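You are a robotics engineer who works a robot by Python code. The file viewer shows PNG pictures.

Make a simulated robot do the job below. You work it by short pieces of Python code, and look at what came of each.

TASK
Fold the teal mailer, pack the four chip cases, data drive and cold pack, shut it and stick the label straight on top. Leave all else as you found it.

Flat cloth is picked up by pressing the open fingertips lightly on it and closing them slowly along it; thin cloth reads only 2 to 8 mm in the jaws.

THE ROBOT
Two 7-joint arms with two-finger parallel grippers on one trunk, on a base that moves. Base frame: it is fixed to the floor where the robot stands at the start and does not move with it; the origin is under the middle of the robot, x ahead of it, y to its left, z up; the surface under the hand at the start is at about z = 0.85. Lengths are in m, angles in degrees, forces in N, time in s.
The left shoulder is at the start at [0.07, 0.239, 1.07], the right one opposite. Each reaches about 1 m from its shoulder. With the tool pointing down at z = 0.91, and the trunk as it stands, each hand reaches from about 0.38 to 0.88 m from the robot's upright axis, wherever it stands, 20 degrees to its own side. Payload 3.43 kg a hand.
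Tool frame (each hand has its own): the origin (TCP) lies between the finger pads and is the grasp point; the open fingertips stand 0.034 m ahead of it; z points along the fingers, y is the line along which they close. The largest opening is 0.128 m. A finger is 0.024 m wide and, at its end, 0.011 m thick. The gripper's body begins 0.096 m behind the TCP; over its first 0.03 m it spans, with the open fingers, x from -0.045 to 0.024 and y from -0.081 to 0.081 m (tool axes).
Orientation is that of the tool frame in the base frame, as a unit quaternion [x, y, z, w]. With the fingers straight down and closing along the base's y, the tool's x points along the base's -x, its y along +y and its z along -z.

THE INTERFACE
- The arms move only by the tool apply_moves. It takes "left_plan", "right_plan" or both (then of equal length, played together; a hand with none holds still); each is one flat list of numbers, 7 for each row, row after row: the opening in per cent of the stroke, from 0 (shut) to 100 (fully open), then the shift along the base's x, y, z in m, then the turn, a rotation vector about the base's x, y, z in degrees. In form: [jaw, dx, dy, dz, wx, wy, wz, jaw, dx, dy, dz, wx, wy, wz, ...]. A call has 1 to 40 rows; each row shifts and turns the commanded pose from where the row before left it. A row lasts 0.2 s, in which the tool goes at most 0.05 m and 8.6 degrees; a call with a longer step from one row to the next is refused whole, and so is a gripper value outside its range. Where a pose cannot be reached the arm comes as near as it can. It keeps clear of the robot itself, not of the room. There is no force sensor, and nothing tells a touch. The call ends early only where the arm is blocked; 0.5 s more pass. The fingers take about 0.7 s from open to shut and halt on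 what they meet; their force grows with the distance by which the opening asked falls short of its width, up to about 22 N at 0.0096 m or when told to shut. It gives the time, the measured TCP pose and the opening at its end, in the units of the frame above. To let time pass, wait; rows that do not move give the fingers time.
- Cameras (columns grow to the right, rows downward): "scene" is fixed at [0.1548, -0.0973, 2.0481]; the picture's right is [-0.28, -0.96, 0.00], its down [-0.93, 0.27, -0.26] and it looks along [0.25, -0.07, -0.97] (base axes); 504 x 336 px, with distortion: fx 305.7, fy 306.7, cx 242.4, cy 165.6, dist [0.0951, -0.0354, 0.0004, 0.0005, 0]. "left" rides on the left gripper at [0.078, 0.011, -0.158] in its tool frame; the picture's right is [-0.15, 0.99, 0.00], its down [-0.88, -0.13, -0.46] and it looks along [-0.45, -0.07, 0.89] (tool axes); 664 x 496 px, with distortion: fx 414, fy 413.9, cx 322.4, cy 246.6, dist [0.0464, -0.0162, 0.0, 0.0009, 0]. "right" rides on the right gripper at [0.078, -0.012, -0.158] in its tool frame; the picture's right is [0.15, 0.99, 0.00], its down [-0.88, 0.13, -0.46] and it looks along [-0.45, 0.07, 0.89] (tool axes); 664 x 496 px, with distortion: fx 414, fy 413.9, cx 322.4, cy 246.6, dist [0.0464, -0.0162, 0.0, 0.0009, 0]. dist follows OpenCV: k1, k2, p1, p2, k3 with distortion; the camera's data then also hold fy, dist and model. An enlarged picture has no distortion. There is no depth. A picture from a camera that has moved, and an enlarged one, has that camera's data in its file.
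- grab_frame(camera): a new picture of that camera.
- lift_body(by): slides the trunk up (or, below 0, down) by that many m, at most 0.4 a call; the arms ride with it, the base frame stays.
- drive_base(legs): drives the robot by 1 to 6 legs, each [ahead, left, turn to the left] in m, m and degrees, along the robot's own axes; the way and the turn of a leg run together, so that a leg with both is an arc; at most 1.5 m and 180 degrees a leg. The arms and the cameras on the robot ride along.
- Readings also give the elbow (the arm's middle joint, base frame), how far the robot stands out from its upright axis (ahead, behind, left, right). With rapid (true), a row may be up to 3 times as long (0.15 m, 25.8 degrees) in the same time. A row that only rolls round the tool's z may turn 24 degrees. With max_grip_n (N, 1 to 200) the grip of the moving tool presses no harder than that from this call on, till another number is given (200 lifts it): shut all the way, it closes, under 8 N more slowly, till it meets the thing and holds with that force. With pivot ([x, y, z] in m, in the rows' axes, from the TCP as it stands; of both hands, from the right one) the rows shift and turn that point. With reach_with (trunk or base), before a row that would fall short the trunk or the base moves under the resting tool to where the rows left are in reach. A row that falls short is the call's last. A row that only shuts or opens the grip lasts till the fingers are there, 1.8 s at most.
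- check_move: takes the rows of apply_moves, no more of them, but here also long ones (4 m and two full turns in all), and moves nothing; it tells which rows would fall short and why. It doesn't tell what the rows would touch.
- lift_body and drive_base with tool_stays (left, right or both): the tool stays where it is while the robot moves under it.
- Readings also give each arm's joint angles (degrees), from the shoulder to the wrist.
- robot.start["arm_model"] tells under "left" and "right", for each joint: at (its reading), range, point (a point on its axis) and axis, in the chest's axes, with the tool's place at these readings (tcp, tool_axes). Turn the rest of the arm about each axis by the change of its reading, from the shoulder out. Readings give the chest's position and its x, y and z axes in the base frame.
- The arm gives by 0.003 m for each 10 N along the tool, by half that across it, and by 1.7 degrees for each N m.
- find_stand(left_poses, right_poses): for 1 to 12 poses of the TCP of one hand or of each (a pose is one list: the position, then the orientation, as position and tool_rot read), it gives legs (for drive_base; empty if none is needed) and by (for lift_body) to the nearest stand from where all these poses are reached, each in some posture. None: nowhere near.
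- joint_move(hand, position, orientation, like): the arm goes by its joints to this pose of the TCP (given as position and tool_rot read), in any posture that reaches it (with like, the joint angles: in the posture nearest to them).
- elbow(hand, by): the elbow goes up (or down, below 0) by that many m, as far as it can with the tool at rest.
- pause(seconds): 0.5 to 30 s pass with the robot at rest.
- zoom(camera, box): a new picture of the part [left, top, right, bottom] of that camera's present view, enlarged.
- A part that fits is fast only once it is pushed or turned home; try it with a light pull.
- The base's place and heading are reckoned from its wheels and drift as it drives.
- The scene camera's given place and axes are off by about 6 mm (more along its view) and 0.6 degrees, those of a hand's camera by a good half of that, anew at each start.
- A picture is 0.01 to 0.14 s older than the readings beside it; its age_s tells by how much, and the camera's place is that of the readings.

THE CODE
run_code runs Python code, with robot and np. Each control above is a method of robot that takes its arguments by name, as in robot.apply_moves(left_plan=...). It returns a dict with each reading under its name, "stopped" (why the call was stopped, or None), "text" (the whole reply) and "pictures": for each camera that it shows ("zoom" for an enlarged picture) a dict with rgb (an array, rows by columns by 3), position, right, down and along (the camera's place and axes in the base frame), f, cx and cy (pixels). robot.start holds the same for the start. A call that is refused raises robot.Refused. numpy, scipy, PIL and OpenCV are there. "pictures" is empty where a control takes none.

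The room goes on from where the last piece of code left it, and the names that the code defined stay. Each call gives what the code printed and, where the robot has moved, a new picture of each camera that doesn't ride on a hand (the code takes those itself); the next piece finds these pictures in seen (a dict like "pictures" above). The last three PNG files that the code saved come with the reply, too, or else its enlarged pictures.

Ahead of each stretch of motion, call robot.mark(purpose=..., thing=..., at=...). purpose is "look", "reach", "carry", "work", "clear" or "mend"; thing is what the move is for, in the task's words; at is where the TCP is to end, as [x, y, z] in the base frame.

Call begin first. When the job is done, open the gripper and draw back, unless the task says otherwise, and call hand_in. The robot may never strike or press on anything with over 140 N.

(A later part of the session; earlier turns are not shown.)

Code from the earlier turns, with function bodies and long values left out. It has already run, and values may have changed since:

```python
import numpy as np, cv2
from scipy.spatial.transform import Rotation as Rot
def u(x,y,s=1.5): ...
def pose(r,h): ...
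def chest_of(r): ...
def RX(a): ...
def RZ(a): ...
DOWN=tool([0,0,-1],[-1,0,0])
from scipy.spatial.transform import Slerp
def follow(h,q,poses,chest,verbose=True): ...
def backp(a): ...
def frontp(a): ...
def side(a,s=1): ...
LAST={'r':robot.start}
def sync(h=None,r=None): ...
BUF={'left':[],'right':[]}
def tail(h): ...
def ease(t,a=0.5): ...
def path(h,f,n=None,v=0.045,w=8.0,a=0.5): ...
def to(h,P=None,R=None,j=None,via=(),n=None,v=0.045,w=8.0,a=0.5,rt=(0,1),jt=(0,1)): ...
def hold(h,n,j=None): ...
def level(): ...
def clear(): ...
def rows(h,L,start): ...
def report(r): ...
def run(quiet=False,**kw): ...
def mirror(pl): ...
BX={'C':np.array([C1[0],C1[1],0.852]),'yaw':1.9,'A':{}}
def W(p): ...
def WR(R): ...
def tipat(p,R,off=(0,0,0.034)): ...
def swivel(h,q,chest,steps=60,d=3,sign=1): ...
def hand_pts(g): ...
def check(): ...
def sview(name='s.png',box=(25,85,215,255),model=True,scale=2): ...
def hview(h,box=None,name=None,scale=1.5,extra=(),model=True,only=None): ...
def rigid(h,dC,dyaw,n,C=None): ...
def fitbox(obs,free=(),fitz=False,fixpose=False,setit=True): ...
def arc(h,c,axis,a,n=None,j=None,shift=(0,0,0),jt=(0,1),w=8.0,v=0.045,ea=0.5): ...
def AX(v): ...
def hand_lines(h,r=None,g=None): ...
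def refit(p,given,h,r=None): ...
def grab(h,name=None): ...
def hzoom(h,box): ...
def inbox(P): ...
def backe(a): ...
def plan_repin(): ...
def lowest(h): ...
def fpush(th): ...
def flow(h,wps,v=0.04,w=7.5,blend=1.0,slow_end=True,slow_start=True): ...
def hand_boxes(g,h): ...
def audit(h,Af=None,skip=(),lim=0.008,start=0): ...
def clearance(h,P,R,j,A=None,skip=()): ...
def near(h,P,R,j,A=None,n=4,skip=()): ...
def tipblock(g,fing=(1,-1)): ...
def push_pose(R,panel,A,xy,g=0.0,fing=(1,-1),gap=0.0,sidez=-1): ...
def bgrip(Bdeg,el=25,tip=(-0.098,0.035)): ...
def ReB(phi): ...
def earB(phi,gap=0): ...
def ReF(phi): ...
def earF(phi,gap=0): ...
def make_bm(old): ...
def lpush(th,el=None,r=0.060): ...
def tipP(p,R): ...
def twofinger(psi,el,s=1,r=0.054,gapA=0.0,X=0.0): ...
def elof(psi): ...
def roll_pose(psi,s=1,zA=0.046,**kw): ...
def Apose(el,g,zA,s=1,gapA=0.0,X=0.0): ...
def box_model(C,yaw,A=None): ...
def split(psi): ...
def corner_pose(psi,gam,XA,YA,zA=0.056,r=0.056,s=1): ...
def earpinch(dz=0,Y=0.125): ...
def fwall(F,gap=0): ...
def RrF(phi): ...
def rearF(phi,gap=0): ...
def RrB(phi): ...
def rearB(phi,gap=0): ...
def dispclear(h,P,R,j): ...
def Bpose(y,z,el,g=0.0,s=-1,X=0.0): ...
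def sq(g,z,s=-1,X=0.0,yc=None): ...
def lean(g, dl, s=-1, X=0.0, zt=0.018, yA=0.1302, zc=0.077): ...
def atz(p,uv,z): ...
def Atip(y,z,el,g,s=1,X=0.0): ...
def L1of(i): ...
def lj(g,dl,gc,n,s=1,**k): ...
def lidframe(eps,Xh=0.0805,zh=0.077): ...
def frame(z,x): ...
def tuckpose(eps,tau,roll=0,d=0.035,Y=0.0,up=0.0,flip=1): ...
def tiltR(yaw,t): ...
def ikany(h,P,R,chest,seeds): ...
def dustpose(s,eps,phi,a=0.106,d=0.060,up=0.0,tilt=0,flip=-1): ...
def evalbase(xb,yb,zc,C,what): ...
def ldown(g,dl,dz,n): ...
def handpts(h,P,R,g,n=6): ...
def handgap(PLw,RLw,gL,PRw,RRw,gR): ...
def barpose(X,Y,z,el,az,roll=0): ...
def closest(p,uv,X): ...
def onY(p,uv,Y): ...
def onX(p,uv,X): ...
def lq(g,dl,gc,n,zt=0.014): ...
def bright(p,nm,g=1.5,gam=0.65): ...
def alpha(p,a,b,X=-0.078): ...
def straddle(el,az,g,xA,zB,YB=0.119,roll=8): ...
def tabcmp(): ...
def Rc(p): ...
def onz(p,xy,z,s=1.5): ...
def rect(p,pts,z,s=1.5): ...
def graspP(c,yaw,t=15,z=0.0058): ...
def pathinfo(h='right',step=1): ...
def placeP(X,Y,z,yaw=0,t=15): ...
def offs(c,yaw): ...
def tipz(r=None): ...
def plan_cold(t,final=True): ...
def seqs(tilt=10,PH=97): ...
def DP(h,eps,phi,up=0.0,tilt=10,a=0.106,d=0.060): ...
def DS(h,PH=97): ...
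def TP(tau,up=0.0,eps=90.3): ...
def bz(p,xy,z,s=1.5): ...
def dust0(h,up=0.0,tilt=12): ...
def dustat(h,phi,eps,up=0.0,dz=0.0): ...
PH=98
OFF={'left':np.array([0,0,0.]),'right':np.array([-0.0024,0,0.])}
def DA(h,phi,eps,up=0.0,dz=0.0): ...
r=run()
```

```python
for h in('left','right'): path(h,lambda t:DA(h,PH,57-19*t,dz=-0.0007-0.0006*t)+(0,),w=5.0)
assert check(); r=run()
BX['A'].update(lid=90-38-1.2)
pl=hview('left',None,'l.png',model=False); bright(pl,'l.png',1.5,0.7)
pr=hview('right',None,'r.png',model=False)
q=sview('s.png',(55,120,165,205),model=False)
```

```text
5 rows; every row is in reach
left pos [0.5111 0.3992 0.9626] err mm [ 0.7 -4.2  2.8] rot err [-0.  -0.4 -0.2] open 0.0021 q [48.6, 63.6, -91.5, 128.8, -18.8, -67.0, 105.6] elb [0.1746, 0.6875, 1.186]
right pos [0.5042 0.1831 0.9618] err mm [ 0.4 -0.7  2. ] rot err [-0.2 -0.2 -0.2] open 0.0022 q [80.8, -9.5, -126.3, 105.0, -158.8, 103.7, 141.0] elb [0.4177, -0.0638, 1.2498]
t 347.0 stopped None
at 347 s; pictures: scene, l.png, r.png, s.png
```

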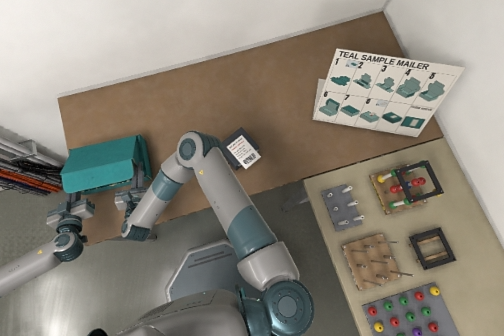

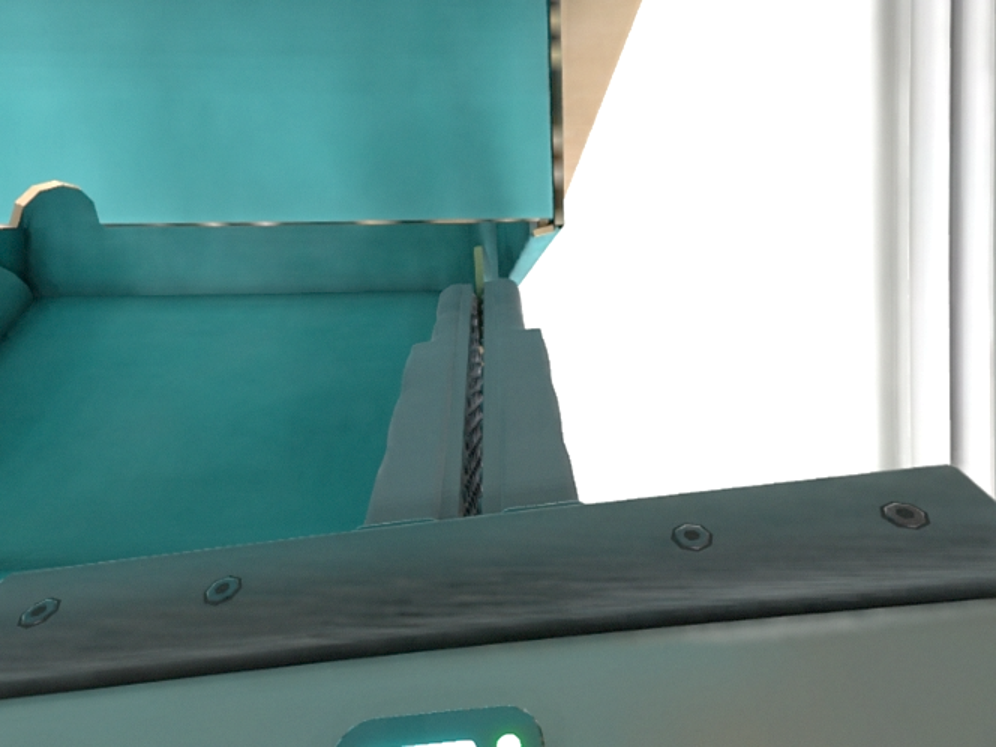

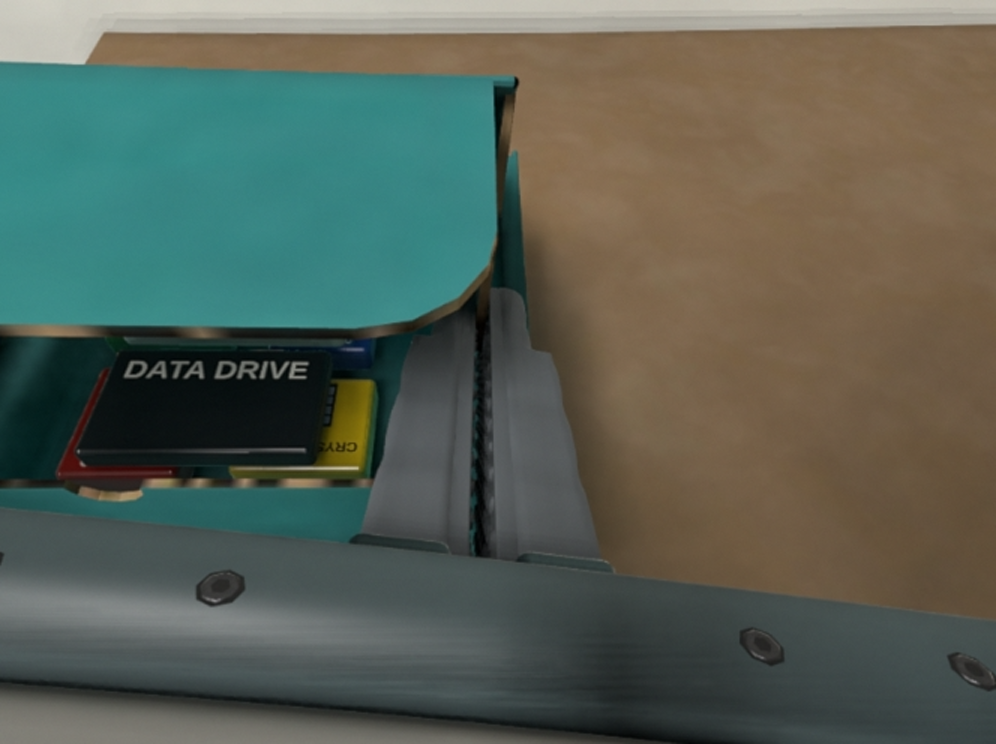

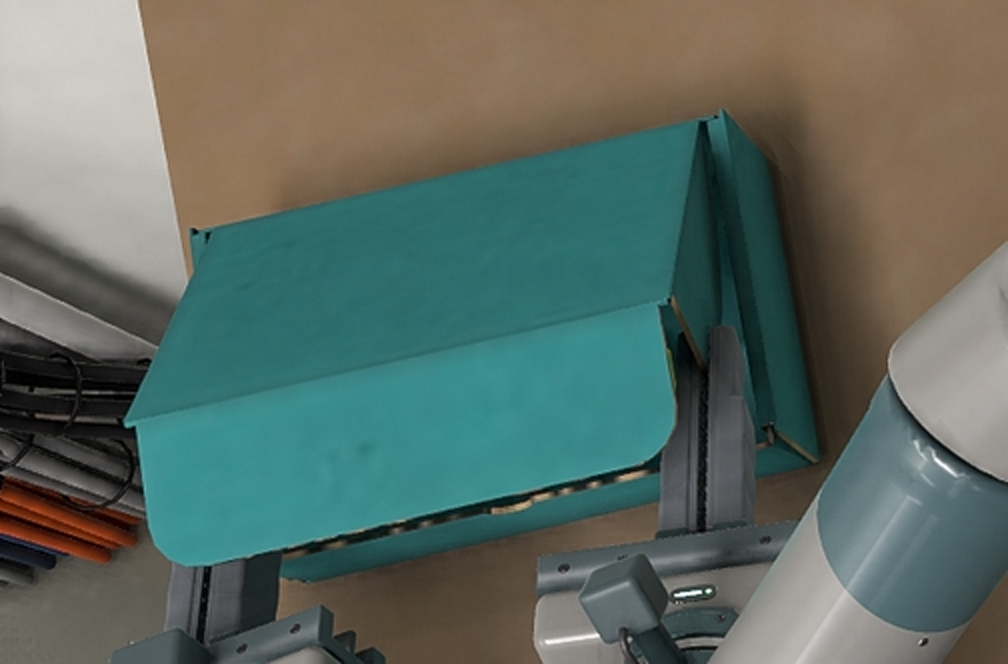

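```python
robot.mark(purpose="clear",thing="teal mailer",at=DA('right',94,38,up=0.06)[0].tolist())
for h in('left','right'):
    BUF[h].append(DA(h,94,38,dz=-0.0005)+(0,)); hold(h,1,15)
assert check(); r=run()
assert r['left_opening']>0.016 and r['right_opening']>0.016
for h in('left','right'): to(h,*DA(h,94,38,up=0.06,dz=0.002),15,n=3)
assert check(); r=run()
pl=hview('left',None,'l.png',model=False); bright(pl,'l.png',1.5,0.7)
pr=hview('right',None,'r.png',model=False)
q=sview('s.png',(55,120,165,205),model=False)
```

```text
2 rows; every row is in reach
left pos [0.5115 0.4052 0.9598] err mm [ 1.3 -2.8 -0.4] rot err [-0.3 -0.  -0.1] open 0.0192 q [49.1, 64.7, -92.2, 128.4, -19.0, -64.9, 102.8] elb [0.1676, 0.6939, 1.1927]
right pos [0.503  0.1771 0.9615] err mm [-0.4 -2.2  1.3] rot err [0.2 0.2 0.1] open 0.0195 q [81.9, -9.0, -127.5, 106.5, -158.9, 102.7, 138.7] elb [0.421, -0.0663, 1.2525]
t 348.3 stopped None
3 rows; every row is in reach
left pos [0.4575 0.4036 0.9882] err mm [ 1.2 -4.6 -0.8] rot err [-0.3 -0.  -0.1] open 0.0192 q [48.5, 69.1, -94.4, 138.8, -21.0, -71.1, 102.2] elb [0.1427, 0.7072, 1.2029]
right pos [0.4491 0.1828 0.9913] err mm [-0.4  1.6  2.3] rot err [0.2 0.4 0.1] open 0.0195 q [82.6, -11.3, -124.6, 114.8, -155.4, 112.3, 140.9] elb [0.4157, -0.0483, 1.2536]
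t 349.5 stopped None
at 349 s; pictures: scene, l.png, r.png, s.png
```

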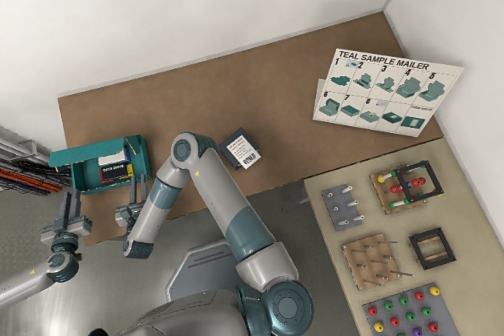

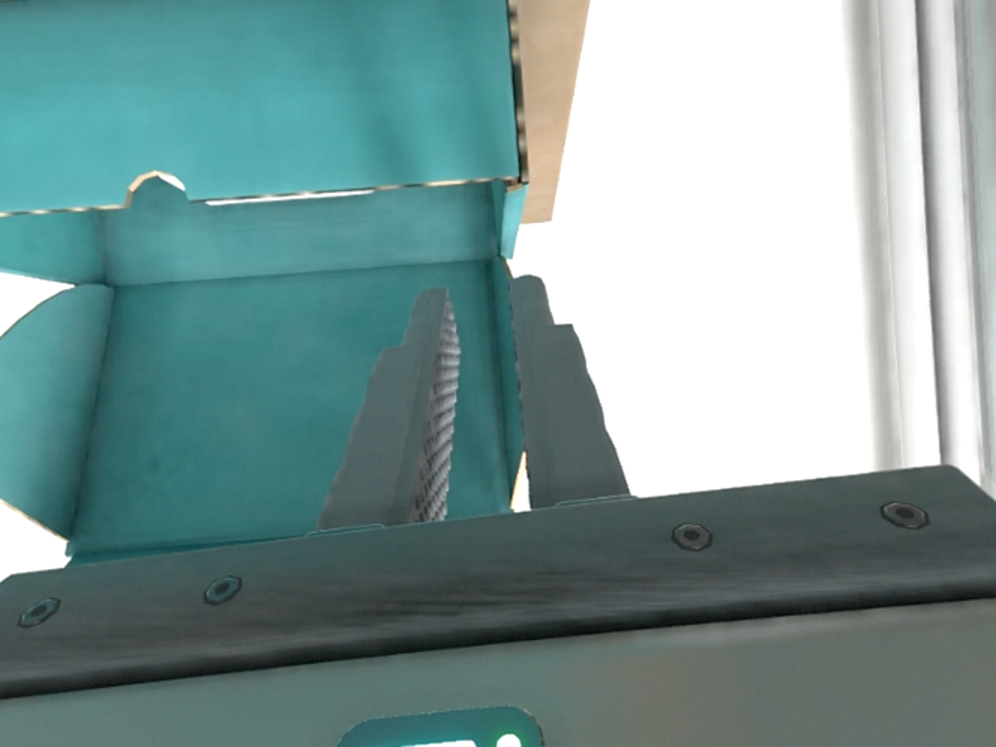

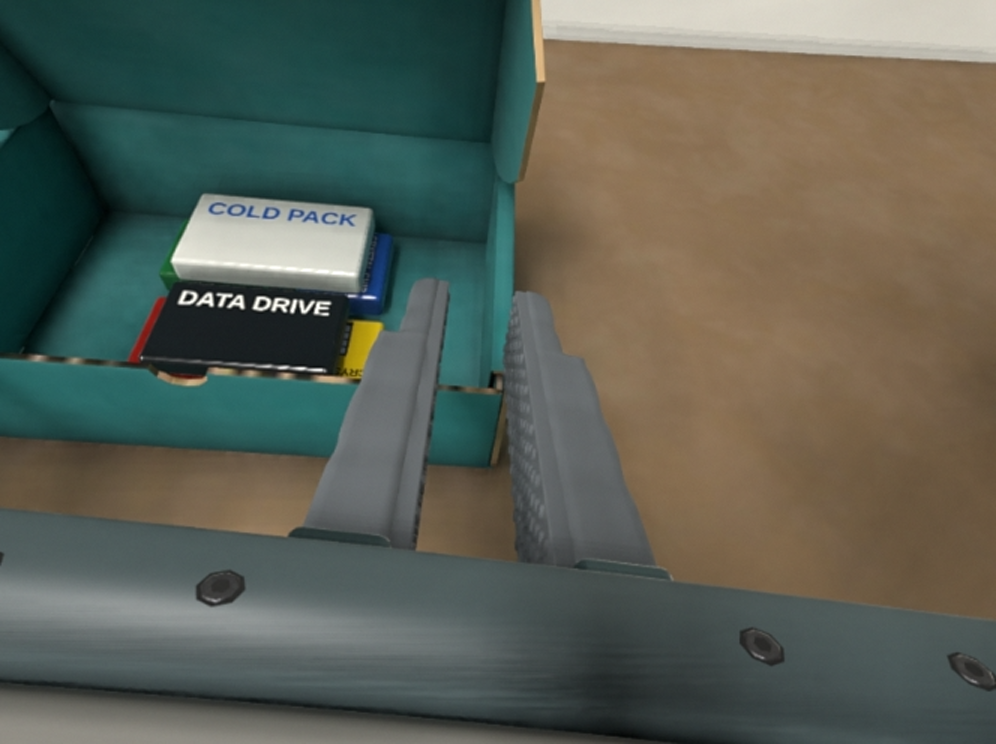

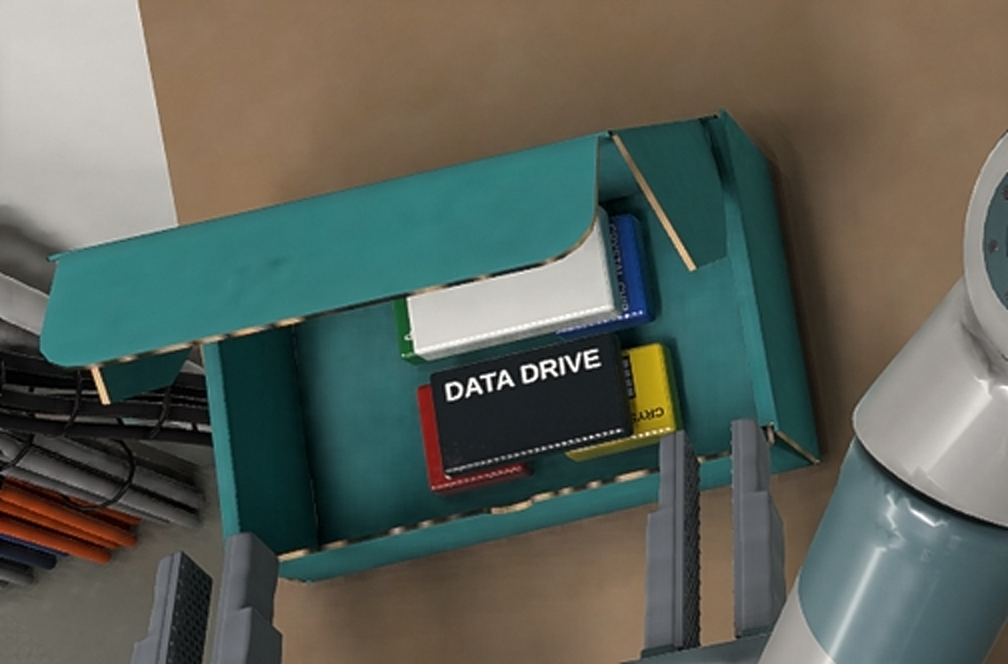

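```python
obs=[(q,u(693,269,2),'dR',(0.289,-0.1845,0.0015)),(q,u(727,256,2),'dR',(0.229,-0.1845,0.0)),(q,u(615,135,2),'dR',(0.313,-0.1195,0.0015)),(q,u(609,133,2),'lid',(0.319,-0.118,0.0015)),(q,u(50,258,2),'lid',(0.319,0.118,0.0015)),(q,u(105,403,2),'dL',(0.289,0.1845,0.0015)),(q,u(820,462,2),'R1',(-0.083,-0.128)),(q,u(547,260,2),'tuck',(0.389,-0.094,0.0015)),(q,u(78,364,2),'tuck',(0.389,0.094,0.0015)),
(pr,u(541,81),'dR',(0.229,-0.1845,0.0015)),(pr,u(492,466),'R1',(-0.083,-0.128))]
BX['A'].update(lid=20,dL=70,dR=70)
fitbox(obs,free=('lid','dL','dR','tuck'),setit=True)
z1=hview('right',(290,0,410,160),'r.png',model=False); bright(z1,'r.png',1.5,0.7)
z2=hview('left',(0,150,140,380),'l.png',model=False); bright(z2,'l.png',1.5,0.7)
z3=sview('s.png',(118,128,152,165),model=False); bright(z3,'s.png',1.5,0.7)
```

```text
C [0.5726 0.2938 0.8505] yaw -0.66 {'lid': 18.2, 'dL': 83.1, 'dR': 76.3, 'tuck': 47.7} res mm [ 1.5 -6.9  1.8 -3.5 -3.7 -6.  -3.1 -6.5 -3.8 -1.9  0.   0.1  0.6  2.4 -0.3 -3.   1.5  1.6 -4.2 37.4  0.9  4.7]
at 349 s; pictures: r.png, l.png, s.png
```

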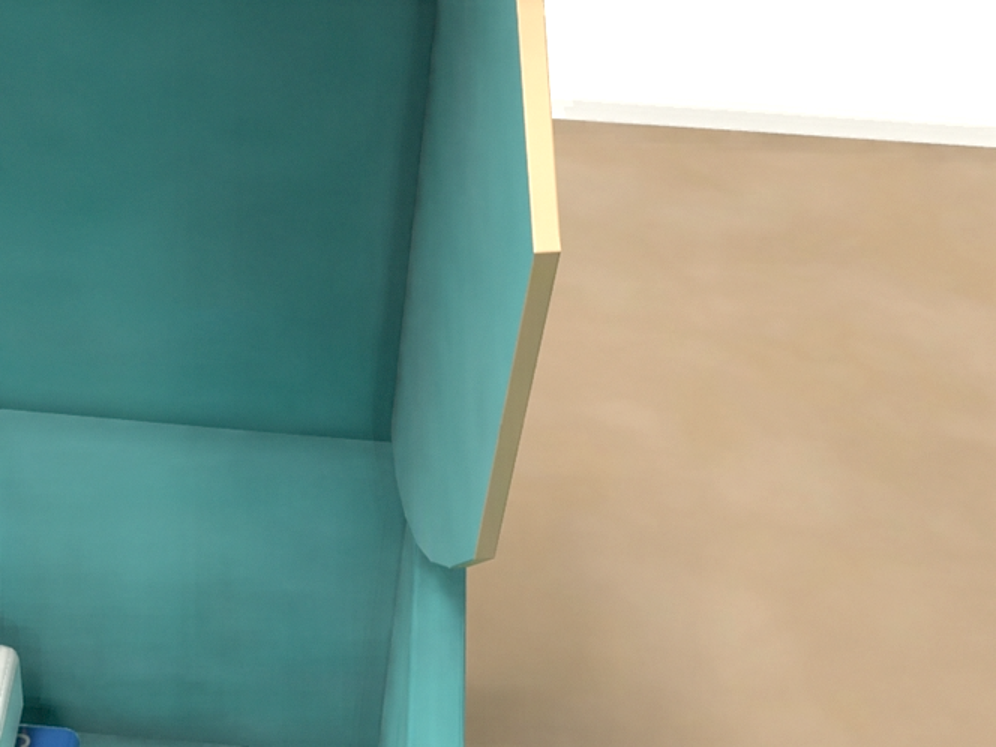

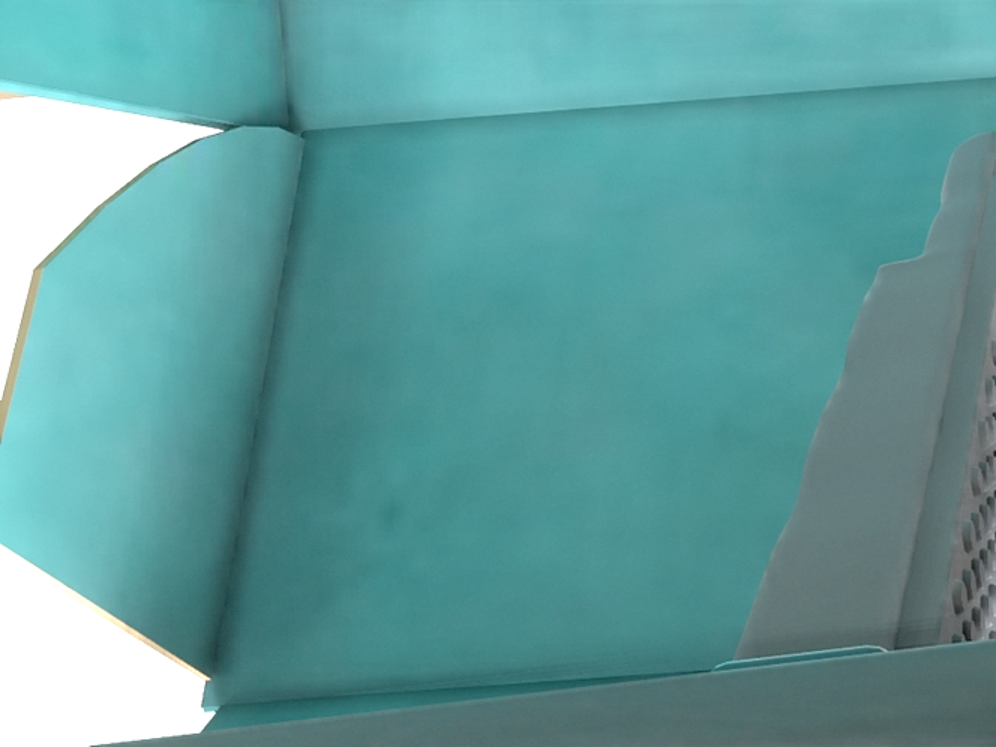

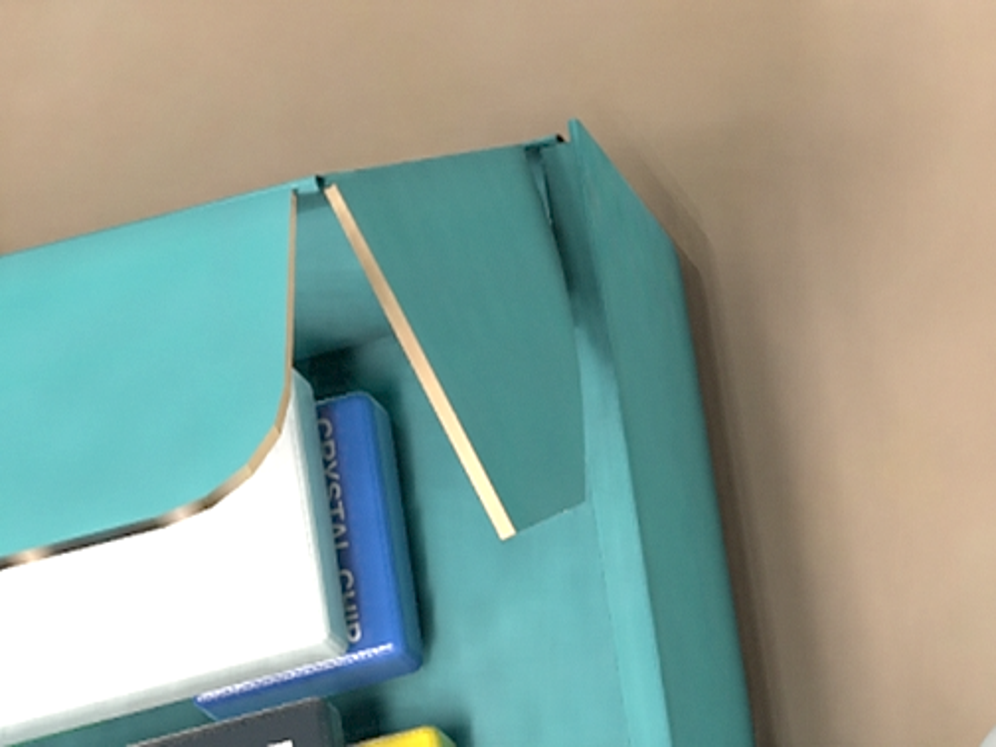

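```python
obs=[(q,u(693,269,2),'dR',(0.289,-0.1845,0.0015)),(q,u(727,256,2),'dR',(0.229,-0.1845,0.0)),(q,u(615,135,2),'dR',(0.313,-0.1195,0.0015)),(q,u(609,133,2),'lid',(0.319,-0.118,0.0015)),(q,u(50,258,2),'lid',(0.319,0.118,0.0015)),(q,u(105,403,2),'dL',(0.289,0.1845,0.0015)),(q,u(820,462,2),'R1',(-0.083,-0.128)),(q,u(547,260,2),'tuck',(0.389,-0.094,0.0015)),(q,u(78,364,2),'tuck',(0.389,0.094,0.0015)),
(z1,u(547,252),'dR',(0.289,-0.1845,0.0015)),(z1,u(485,560),'dR',(0.229,-0.1845,0.0015)),(pr,u(492,466),'R1',(-0.083,-0.128)),(z2,u(37,268),'dR',(0.229,-0.1845,0.0015)),(z2,u(207,678),'dR',(0.313,-0.1195,0.0015))]
fitbox(obs,free=('lid','dL','dR','tuck','B'),setit=True)
pl=hview('left',None,'l.png',model=True,only=('tuck','lid','dR','dL','L2','F','R2','B'))
pr=hview('right',None,'r.png',model=True,only=('tuck','lid','dR','dL','R2','F','L2','B'))
z4=hview('right',(0,0,120,130),'s.png',model=False); bright(z4,'s.png',1.5,0.5)
```

```text
C [0.5788 0.2932 0.8505] yaw -1.81 {'lid': 23.9, 'dL': 79.5, 'dR': 80.0, 'tuck': 38.4, 'B': 89.8} res mm [ 0.6 -0.4 -0.1 -1.7 -0.2  0.7  0.6  0.7  0.5  0.6 -0.  -0.5 -1.3 -0.9 -0.6 -0.4  0.4  0.4 -0.1 -0.1 -0.4 -1.1 -0.2  1.3  0.8 -0.1 -0.9  4. ]
at 349 s; pictures: l.png, r.png, s.png
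```

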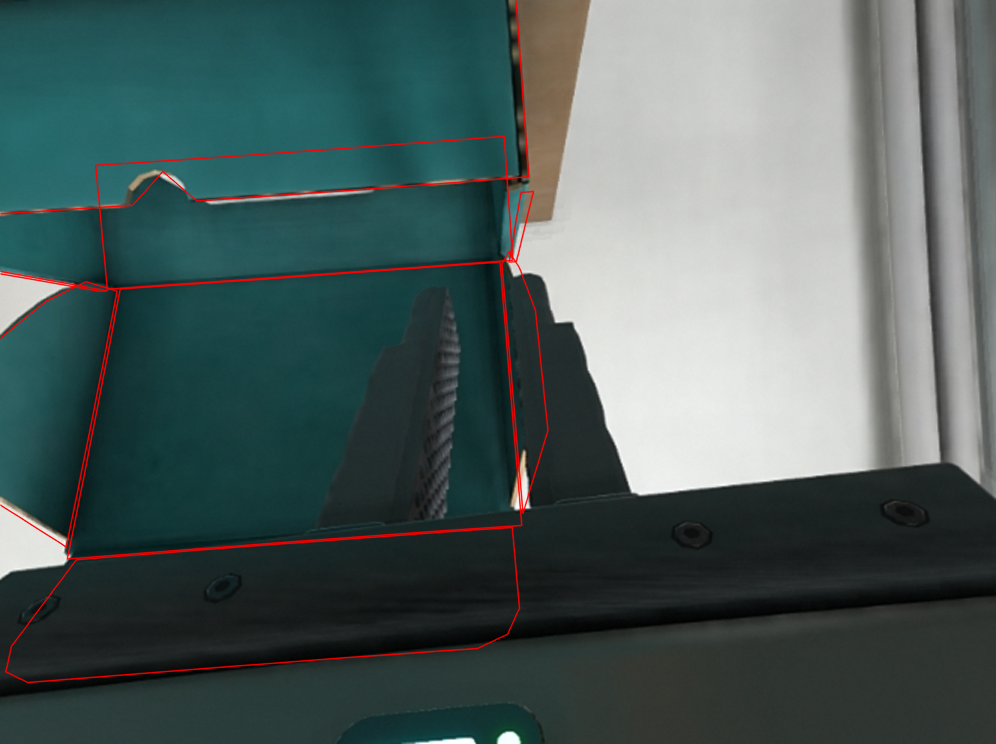

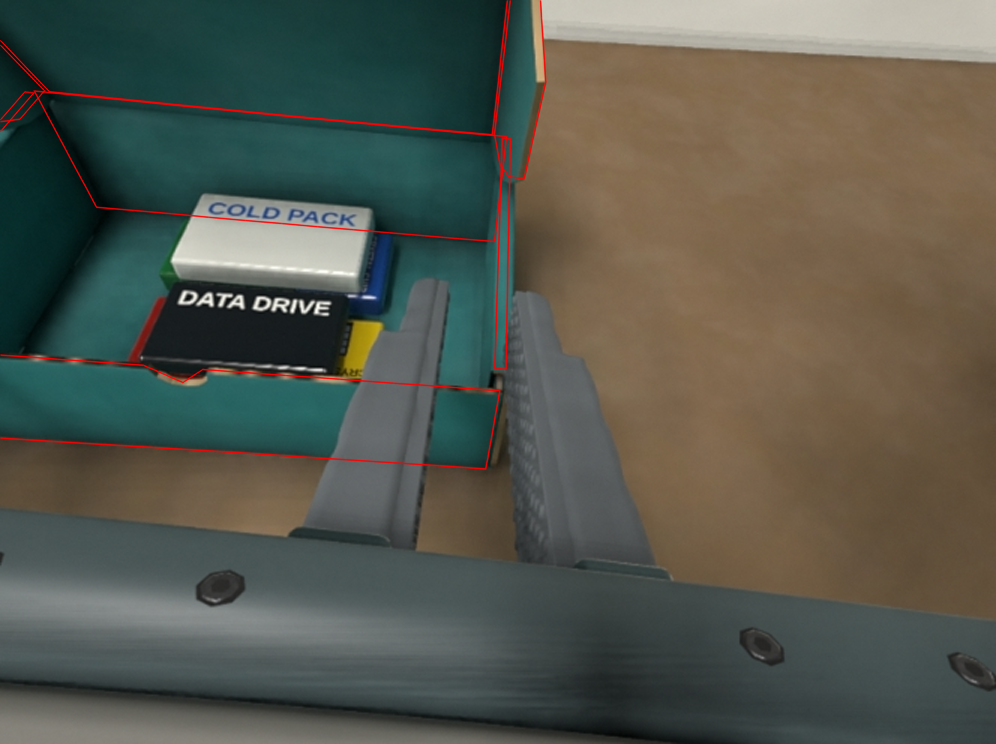

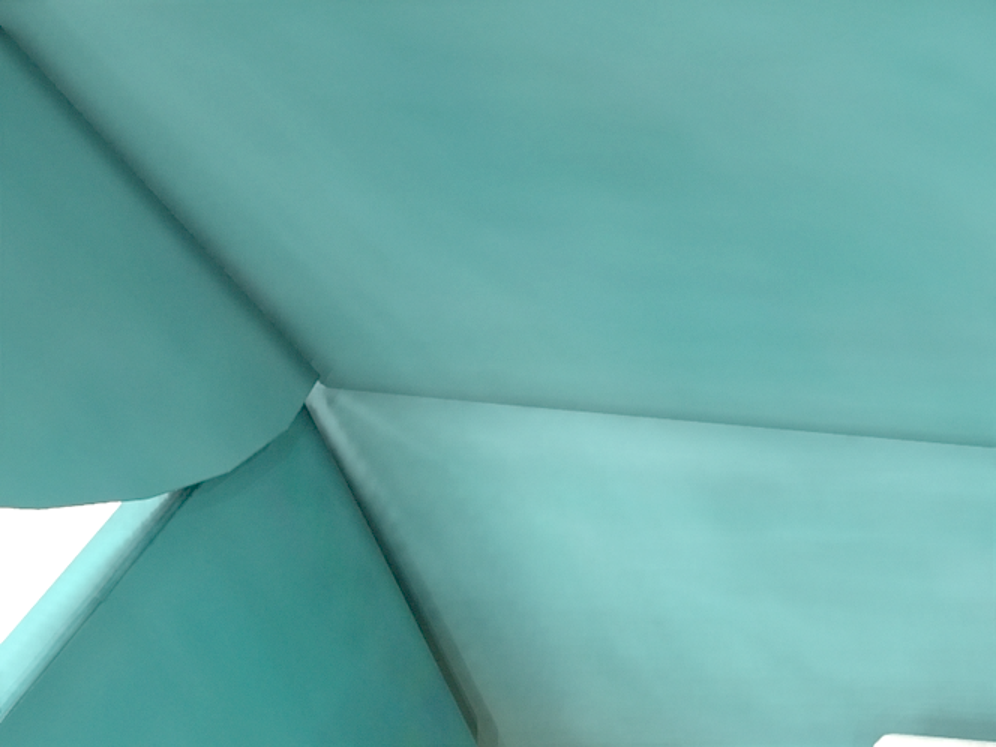

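```python
BX.update(C=np.array([0.5782,0.2930,0.8505]),yaw=-1.5); BX['A'].update(B=90.5,lid=23.2)
def ang(eps,tau,phi=88): return dict(lid=90-eps-(BX['A']['B']-90),tuck=tau,dL=phi,dR=phi)
def tippts(g=0.0):
    # closed fingertip with its outer edges rounded (r = 5 mm)
    o=[]
    for s in(1,-1):
        for th in np.radians(np.arange(0,91,15)):
            for x in(-0.012,0.012): o.append([x,s*(g/2+0.0055+0.005*np.cos(th)),0.029+0.005*np.sin(th)])
    return np.array(o)
def touch(R,panel,A,xy,gap=0.0,g=0.0,soft=0.0015):
    a=dict(BX['A']); a.update(A); box_model(BX['C'],BX['yaw'],a); M=box_model.T[panel]
    p=(M@np.array([xy[0],xy[1],0,1]))[:3]; n=-M[:3,2]
    B_=R.apply(tippts(g)); h_=B_@n; w=np.exp(-(h_-h_.min())/soft); c=(B_*w[:,None]).sum(0)/w.sum()
    c=c-n*(c@n-h_.min())
    return p+n*gap-c
def fwd(yaw,pitch):
    z=RZ(yaw).apply([np.cos(np.radians(pitch)),0,-np.sin(np.radians(pitch))]); return frame(z,RZ(yaw).apply([0,1,0]))
RLp=WR(tiltR(0,5))
def press(eps,gap=0.0,a=0.138,Y=0.03): return touch(RLp,'lid',ang(eps,40),(0.158+a,Y),gap),RLp
SCH=[(38,38,0.056),(38,60,0.055),(37,80,0.054),(33,97,0.052),(29,108,0.051),(25,110,0.049),(21,108,0.042)]
r=LAST['r']; qR=np.array(r['right_joint angles']); qL=np.array(r['left_joint angles']); c2=chest_of(r)
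for yw,pt in((20,20),(35,20),(50,20),(35,30)):
    Rq=WR(fwd(yw,pt))
    S=[('wait',tipat(W([-0.15,-0.02,0.20]),Rq),Rq)]+[('%d/%d'%(e,t),touch(Rq,'tuck',ang(e,t),(0.319+d,-0.005)),Rq) for e,t,d in SCH]
    o=follow('right',qR,S,c2,verbose=False); print(yw,pt,' '.join('%s:%.0f'%(n,e) for n,e,q_,el in o),np.round(o[0][2]),np.round(o[-1][2]),np.round(o[-1][3],2))
    for (n,P,R),(e,t,d) in zip(S[1:],SCH): print('    ',n,np.round(inbox(P+R.apply([0,0,0.034])),3),near('right',P,R,0,ang(e,t),2,skip=('tuck',)),handgap(*press(e),0,P,R,0))
o=follow('left',qL,[('up',tipat(W([-0.10,0.08,0.29]),WR(tiltR(0,35))),WR(tiltR(0,35))),('over',)+press(66,0.03)]+[('e%d'%e,)+press(e) for e in(66,50,38,20,0)],c2)
```

```text
20 20 wait:0 38/38:0 38/60:0 37/80:0 33/97:0 29/108:3 25/110:8 21/108:10 [  97.  -23. -128.  121. -156.  105.   50.] [  86.  -23. -139.  100. -164.   91.   50.] [0.39 0.03 1.28]
     38/38 [-0.096 -0.003  0.186] [(46.3, ('lid', 'finger+1')), (46.8, ('lid', 'finger-1'))] (0.065, 'finger-1')
     38/60 [-0.096  0.005  0.165] [(42.5, ('lid', 'finger+1')), (47.3, ('lid', 'finger-1'))] (0.065, 'finger-1')
     37/80 [-0.088  0.007  0.146] [(38.2, ('lid', 'finger+1')), (46.5, ('lid', 'finger-1'))] (0.058, 'finger-1')
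     33/97 [-0.08   0.007  0.123] [(35.6, ('F', 'finger-1')), (37.7, ('lid', 'finger+1'))] (0.049, 'finger-1')
     29/108 [-0.076  0.006  0.101] [(14.8, ('F', 'finger-1')), (25.1, ('F', 'finger+1'))] (0.05, 'finger-1')
     25/110 [-0.076  0.006  0.09 ] [(4.6, ('F', 'finger-1')), (14.9, ('F', 'finger+1'))] (0.049, 'finger-1')
     21/108 [-0.078  0.006  0.086] [(0.1, ('F', 'finger-1')), (10.4, ('F', 'finger+1'))] (0.044, 'finger-1')
35 20 wait:11 38/38:13 38/60:18 37/80:24 33/97:31 29/108:38 25/110:42 21/108:43 [ 108.  -23. -136.  127. -164.   92.   58.] [  96.  -23. -146.  106. -164.   80.   57.] [0.4  0.02 1.34]
     38/38 [-0.097 -0.002  0.186] [(44.6, ('lid', 'finger+1')), (44.8, ('lid', 'finger-1'))] (0.062, 'finger-1')
     38/60 [-0.1    0.007  0.165] [(43.8, ('lid', 'finger+1')), (48.3, ('lid', 'finger-1'))] (0.065, 'finger-1')
     37/80 [-0.091  0.007  0.146] [(38.9, ('lid', 'finger+1')), (46.8, ('lid', 'finger-1'))] (0.058, 'finger-1')
     33/97 [-0.083  0.006  0.123] [(36.6, ('F', 'finger-1')), (37.1, ('lid', 'finger+1'))] (0.049, 'finger-1')
     29/108 [-0.078  0.005  0.102] [(15.1, ('F', 'finger-1')), (25.1, ('F', 'finger+1'))] (0.05, 'finger-1')
     25/110 [-0.079  0.004  0.091] [(3.7, ('F', 'finger-1')), (13.8, ('F', 'finger+1'))] (0.05, 'finger-1')
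     21/108 [-0.081  0.004  0.087] [(1.0, ('F', 'finger-1')), (9.5, ('F', 'finger+1'))] (0.046, 'finger-1')
50 20 wait:41 38/38:20 38/60:21 37/80:23 33/97:24 29/108:30 25/110:40 21/108:44 [ 115.  -23. -138.  129. -164.   80.   58.] [ 101.  -23. -147.  109. -164.   70.   55.] [0.39 0.02 1.38]
     38/38 [-0.098 -0.001  0.186] [(43.5, ('lid', 'finger+1')), (43.5, ('lid', 'finger-1'))] (0.06, 'finger-1')
     38/60 [-0.103  0.006  0.165] [(45.5, ('lid', 'finger+1')), (49.2, ('lid', 'finger-1'))] (0.066, 'finger-1')
     37/80 [-0.094  0.006  0.146] [(39.8, ('lid', 'finger+1')), (47.1, ('lid', 'finger-1'))] (0.058, 'finger-1')
     33/97 [-0.085  0.005  0.124] [(36.6, ('lid', 'finger+1')), (38.1, ('F', 'finger-1'))] (0.049, 'finger-1')
     29/108 [-0.08   0.003  0.104] [(17.5, ('F', 'finger-1')), (26.8, ('F', 'finger+1'))] (0.048, 'finger-1')
     25/110 [-0.08   0.002  0.092] [(7.0, ('F', 'finger-1')), (14.7, ('F', 'finger+1'))] (0.049, 'finger-1')
     21/108 [-0.083  0.002  0.087] [(3.6, ('F', 'finger-1')), (10.9, ('F', 'finger+1'))] (0.045, 'finger-1')
35 30 wait:0 38/38:0 38/60:0 37/80:1 33/97:3 29/108:4 25/110:5 21/108:5 [  95.   -8. -120.  127. -163.   87.   31.] [  98.  -21. -141.  107. -164.   70.   51.] [0.4  0.01 1.36]
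     38/38 [-0.096 -0.001  0.185] [(42.3, ('lid', 'finger+1')), (43.9, ('lid', 'finger-1'))] (0.06, 'finger-1')
     38/60 [-0.099  0.008  0.164] [(42.0, ('lid', 'finger+1')), (47.9, ('lid', 'finger-1'))] (0.063, 'finger-1')
     37/80 [-0.091  0.008  0.144] [(38.4, ('lid', 'finger+1')), (47.2, ('lid', 'finger-1'))] (0.056, 'finger-1')
     33/97 [-0.084  0.005  0.119] [(33.2, ('F', 'finger-1')), (41.3, ('lid', 'finger+1'))] (0.051, 'finger-1')
     29/108 [-0.08   0.003  0.099] [(13.5, ('F', 'finger-1')), (22.3, ('F', 'finger+1'))] (0.053, 'finger-1')
     25/110 [-0.08   0.003  0.089] [(4.2, ('F', 'finger-1')), (12.4, ('F', 'finger+1'))] (0.051, 'finger-1')
     21/108 [-0.082  0.003  0.086] [(3.2, ('F', 'finger-1')), (8.6, ('F', 'finger+1'))] (0.046, 'finger-1')
up         err 17.5 [ 89.  66. -82. 142.  62. -85.  74.] elbow [0.21 0.7  1.33]
over       err 0.0 [ 94.  37. -96.  84.  90. -83.  46.] elbow [0.37 0.55 1.35]
e66        err 0.0 [ 94.  39. -97.  91.  89. -82.  50.] elbow [0.36 0.56 1.35]
e50        err 0.0 [ 92.  42. -97.  98.  87. -81.  55.] elbow [0.35 0.58 1.34]
e38        err 0.0 [ 90.  44. -97. 102.  84. -81.  58.] elbow [0.34 0.59 1.32]
e20        err 0.0 [ 85.  45. -96. 106.  80. -79.  60.] elbow [0.33 0.6  1.3 ]
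e0         err 0.0 [ 79.  46. -95. 107.  74. -78.  62.] elbow [0.32 0.6  1.26]
at 349 s; pictures: none, as the robot has not moved
```

```python
def labseq():
    Rk=fwd(25,10); tipk=np.array([0.452,-0.222,0.922]); Rl_=WR(fwd(0,20))
    return [('mid',tipat([0.45,0.05,1.0],fwd(15,15)),fwd(15,15)),('kpre',tipat(tipk-0.05*Rk.apply([0,0,1]),Rk),Rk),('k',tipat(tipk,Rk),Rk),('kup',tipat(tipk+[-0.03,-0.014,0.06],Rk),Rk),('mid',tipat([0.47,0.05,1.0],fwd(12,15)),fwd(12,15)),('pl',tipat(W([-0.04,0,0.092]),Rl_),Rl_),('plout',tipat(W([-0.10,0,0.11]),Rl_),Rl_)]
for xb,yb,zc in[(-0.056,0.083,1.33),(-0.056,0.17,1.33),(-0.056,0.22,1.33),(-0.09,0.22,1.33),(-0.056,0.28,1.33),(-0.09,0.28,1.33)]:
    c2=(np.array([xb,yb,zc]),np.eye(3)); print((xb,yb,zc))
    for yw in(0,15):
        Rq=WR(fwd(yw,20))
        S=[('now',)+pose(r,'right'),('wait',tipat(W([-0.15,-0.02,0.20]),Rq),Rq)]+[('%d/%d'%(e,t),touch(Rq,'tuck',ang(e,t),(0.319+d,-0.005)),Rq) for e,t,d in SCH[::3]]+labseq()
        o=follow('right',qR,S,c2,verbose=False); print('  ',yw,' '.join('%s:%.0f'%(n,e) for n,e,q_,el in o))
        print('      ',[np.round(o[i][2]).astype(int).tolist() for i in(4,7,10)],np.round(o[7][3],2))
    o=follow('left',qL,[('now',)+pose(r,'left'),('up',tipat(W([-0.06,0.08,0.29]),WR(tiltR(0,30))),WR(tiltR(0,30))),('over',)+press(66,0.03)]+[('e%d'%e,)+press(e) for e in(66,38,0)],c2,verbose=False); print('   L',' '.join('%s:%.0f'%(n,e) for n,e,q_,el in o))
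```

```text
(-0.056, 0.083, 1.33)
   0 now:0 wait:31 38/38:14 33/97:3 21/108:4 mid:42 kpre:177 k:174 kup:0 mid:22 pl:131 plout:0
       [[74, -23, -127, 89, -161, 106, 41], [95, 32, -147, 142, -164, 95, 38], [62, -15, -111, 85, -2, -104, -160]] [ 0.38 -0.37  1.33]
   15 now:0 wait:1 38/38:0 33/97:0 21/108:0 mid:42 kpre:177 k:174 kup:0 mid:22 pl:131 plout:0
       [[82, -23, -136, 98, -164, 95, 47], [95, 32, -147, 142, -164, 95, 38], [62, -15, -111, 85, -2, -104, -160]] [ 0.38 -0.37  1.33]
   L now:0 up:0 over:0 e66:0 e38:0 e0:0
(-0.056, 0.17, 1.33)
   0 now:0 wait:11 38/38:1 33/97:0 21/108:0 mid:71 kpre:162 k:0 kup:0 mid:0 pl:0 plout:0
       [[82, -20, -137, 103, -155, 107, 56], [30, 79, -91, 112, -93, -44, -116], [73, -9, -123, 99, 9, -107, -144]] [ 0.06 -0.49  1.23]
   15 now:0 wait:0 38/38:0 33/97:0 21/108:0 mid:71 kpre:162 k:0 kup:0 mid:0 pl:0 plout:0
       [[88, -20, -144, 110, -164, 98, 59], [30, 79, -91, 112, -93, -44, -116], [73, -9, -123, 99, 9, -107, -144]] [ 0.06 -0.49  1.23]
   L now:0 up:3 over:0 e66:0 e38:0 e0:0
(-0.056, 0.22, 1.33)
   0 now:0 wait:4 38/38:0 33/97:0 21/108:0 mid:87 kpre:149 k:0 kup:0 mid:0 pl:0 plout:0
       [[85, -16, -141, 110, -156, 108, 61], [24, 82, -84, 106, -102, -44, -104], [74, -4, -125, 106, 7, -108, -142]] [ 0.05 -0.44  1.25]
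   15 now:0 wait:0 38/38:0 33/97:1 21/108:9 mid:87 kpre:149 k:0 kup:0 mid:0 pl:0 plout:0
       [[90, -17, -147, 116, -164, 100, 63], [24, 82, -84, 106, -102, -44, -104], [74, -4, -125, 106, 7, -108, -142]] [ 0.05 -0.44  1.25]
   L now:0 up:0 over:0 e66:0 e38:0 e0:0
(-0.09, 0.22, 1.33)
   0 now:0 wait:0 38/38:0 33/97:0 21/108:0 mid:83 kpre:110 k:0 kup:0 mid:0 pl:0 plout:0
       [[85, -14, -140, 106, -158, 103, 58], [-7, 76, -42, 103, -113, -31, -97], [75, -3, -125, 102, 7, -103, -143]] [-0.01 -0.43  1.2 ]
   15 now:0 wait:0 38/38:0 33/97:2 21/108:11 mid:83 kpre:110 k:0 kup:0 mid:0 pl:0 plout:0
       [[91, -16, -147, 112, -164, 94, 62], [-7, 76, -42, 103, -113, -31, -97], [75, -3, -125, 102, 7, -103, -143]] [-0.01 -0.43  1.2 ]
   L now:0 up:0 over:0 e66:0 e38:0 e0:0
(-0.056, 0.28, 1.33)
   0 now:2 wait:0 38/38:0 33/97:0 21/108:0 mid:104 kpre:130 k:0 kup:0 mid:0 pl:0 plout:0
       [[86, -12, -145, 117, -159, 109, 66], [21, 84, -81, 98, -112, -47, -91], [74, 4, -126, 113, 1, -109, -144]] [ 0.04 -0.38  1.26]
   15 now:2 wait:11 38/38:3 33/97:17 21/108:25 mid:104 kpre:130 k:0 kup:0 mid:0 pl:0 plout:0
       [[91, -12, -147, 122, -164, 102, 63], [21, 84, -81, 98, -112, -47, -91], [74, 4, -126, 113, 1, -109, -144]] [ 0.04 -0.38  1.26]
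   L now:0 up:80 over:93 e66:89 e38:95 e0:79
(-0.09, 0.28, 1.33)
   0 now:2 wait:0 38/38:0 33/97:0 21/108:0 mid:91 kpre:92 k:0 kup:0 mid:0 pl:0 plout:0
       [[87, -9, -144, 113, -161, 104, 62], [0, 80, -50, 95, -120, -38, -84], [75, 5, -125, 109, 2, -103, -144]] [-0.   -0.38  1.23]
   15 now:2 wait:5 38/38:7 33/97:18 21/108:25 mid:91 kpre:92 k:0 kup:0 mid:0 pl:0 plout:0
       [[92, -11, -147, 118, -164, 96, 62], [0, 80, -50, 95, -120, -38, -84], [75, 5, -125, 109, 2, -103, -144]] [-0.   -0.38  1.23]
   L now:0 up:0 over:0 e66:0 e38:0 e0:0
at 349 s; pictures: none, as the robot has not moved
```

```python
c2=chest_of(r)
RRp=WR(RX(15)*RZ(-90)*DOWN); print(np.round(RRp.as_matrix().T,2))
def press(eps,gap=0.0,a=0.138,Y=-0.03): return touch(RRp,'lid',ang(eps,40),(0.158+a,Y),gap),RRp
for yw,pt in((-25,20),(-35,20),(-45,20)):
    Rq=WR(fwd(yw,pt))
    S=[('now',)+pose(r,'left'),('wait',tipat(W([-0.135,0.04,0.205]),Rq),Rq)]+[('%d/%d'%(e,t),touch(Rq,'tuck',ang(e,t),(0.319+d,0.01)),Rq) for e,t,d in SCH]
    o=follow('left',qL,S,c2,verbose=False); print(yw,pt,' '.join('%s:%.0f'%(n,e) for n,e,q_,el in o),np.round(o[1][2]),np.round(o[-1][2]),np.round(o[-1][3],2))
    if yw==-35:
        for (n,P,R),(e,t,d) in zip(S[2:],SCH): print('    ',n,np.round(inbox(P+R.apply([0,0,0.034])),3),near('left',P,R,0,ang(e,t),2,skip=('tuck',)),handgap(P,R,0,*press(e),0))
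R0_=pose(r,'right')[1]; sl=Slerp([0,1],Rot.concatenate([R0_,RRp]))
Rk=fwd(25,10); tipk=np.array([0.452,-0.222,0.922]); sk=Slerp([0,1],Rot.concatenate([RRp,Rk]))
S=[('now',)+pose(r,'right'),('up',tipat(W([-0.10,-0.17,0.22]),sl(0.5)),sl(0.5)),('side',tipat(W([0.03,-0.12,0.27]),sl(0.9)),sl(0.9)),('over',)+press(66,0.03)]+[('e%d'%e,)+press(e) for e in(66,38,0)]+[('off',tipat([0.5,0.2,1.0],RRp),RRp),('mid',tipat([0.44,-0.12,1.0],sk(0.5)),sk(0.5))]+labseq()[1:]
o=follow('right',qR,S,c2)
```

```text
[[ 0.03  0.97  0.26]
 [ 1.   -0.03  0.  ]
 [ 0.01  0.26 -0.97]]
-25 20 now:0 wait:6 38/38:0 38/60:0 37/80:0 33/97:0 29/108:0 25/110:0 21/108:0 [ 40.  81. -79. 144. -25. -39.   1.] [ 26.  63. -70. 127. -31. -37.  -3.] [0.11 0.69 1.13]
-35 20 now:0 wait:0 38/38:0 38/60:0 37/80:0 33/97:0 29/108:0 25/110:0 21/108:0 [ 40.  85. -77. 139. -27. -22.   3.] [ 26.  66. -67. 123. -32. -20.  -2.] [0.11 0.7  1.15]
     38/38 [-0.097  0.007  0.186] [(44.6, ('lid', 'finger+1')), (44.8, ('lid', 'finger-1'))] (0.063, 'finger+1')
     38/60 [-0.1   -0.002  0.165] [(43.9, ('lid', 'finger+1')), (48.2, ('lid', 'finger-1'))] (0.063, 'finger+1')
     37/80 [-0.091 -0.002  0.146] [(38.9, ('lid', 'finger+1')), (46.8, ('lid', 'finger-1'))] (0.054, 'finger+1')
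     33/97 [-0.083 -0.001  0.123] [(36.9, ('F', 'finger-1')), (37.1, ('lid', 'finger+1'))] (0.047, 'finger+1')
     29/108 [-0.078  0.     0.102] [(15.5, ('F', 'finger-1')), (25.1, ('F', 'finger+1'))] (0.05, 'finger+1')
     25/110 [-0.079  0.001  0.091] [(5.2, ('F', 'finger-1')), (13.9, ('F', 'finger+1'))] (0.05, 'finger+1')
     21/108 [-0.081  0.001  0.087] [(2.3, ('F', 'finger-1')), (9.7, ('F', 'finger+1'))] (0.045, 'finger+1')
-45 20 now:0 wait:0 38/38:0 38/60:0 37/80:0 33/97:0 29/108:0 25/110:0 21/108:0 [ 44.  86. -78. 133. -46.  -5.  22.] [ 27.  68. -65. 117. -40.  -4.   5.] [0.11 0.7  1.16]
now        err 0.0 [  86.  -14. -128.  114. -151.  109.  146.] elbow [ 0.41 -0.03  1.28]
up         err 0.0 [  76.   22.  -85.  133. -140.   89.   62.] elbow [ 0.4  -0.29  1.23]
side       err 0.0 [ 95.  12. -90.  83. -86.  72. -10.] elbow [ 0.43 -0.22  1.36]
over       err 0.0 [ 90.  -9. -91.  48. -81.  77. -33.] elbow [ 0.43 -0.06  1.33]
e66        err 0.0 [ 90.  -6. -92.  57. -83.  75. -26.] elbow [ 0.43 -0.08  1.32]
e38        err 0.0 [ 87.  -3. -93.  71. -88.  71. -15.] elbow [ 0.43 -0.11  1.3 ]
e0         err 0.0 [ 78.  -2. -95.  77. -98.  68. -10.] elbow [ 0.43 -0.12  1.24]
off        err 0.0 [ 84.  10. -93.  94. -95.  71.  -4.] elbow [ 0.43 -0.2   1.29]
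mid        err 8.3 [  36.   61.  -56.  144. -147.   70.  -24.] elbow [ 0.16 -0.52  1.15]
kpre       err 5.0 [ -34.   30.   12.  123.  -89.   21. -151.] elbow [-0.17 -0.38  1.  ]
k          err 0.0 [ -26.   40.   -3.  120. -112.    7. -125.] elbow [-0.11 -0.44  1.02]
kup        err 0.0 [ -33.   39.    9.  130. -115.   15. -118.] elbow [-0.15 -0.43  1.03]
mid        err 22.7 [ -22.  -23.   -8.  134. -164.   43. -129.] elbow [-0.11  0.01  0.95]
pl         err 133.0 [  63.  -16. -112.   85.   -0. -103. -159.] elbow [ 0.36 -0.01  1.13]
plout      err 0.0 [  70.  -22. -120.   92.   12. -112. -147.] elbow [0.37 0.02 1.18]
at 349 s; pictures: none, as the robot has not moved
```

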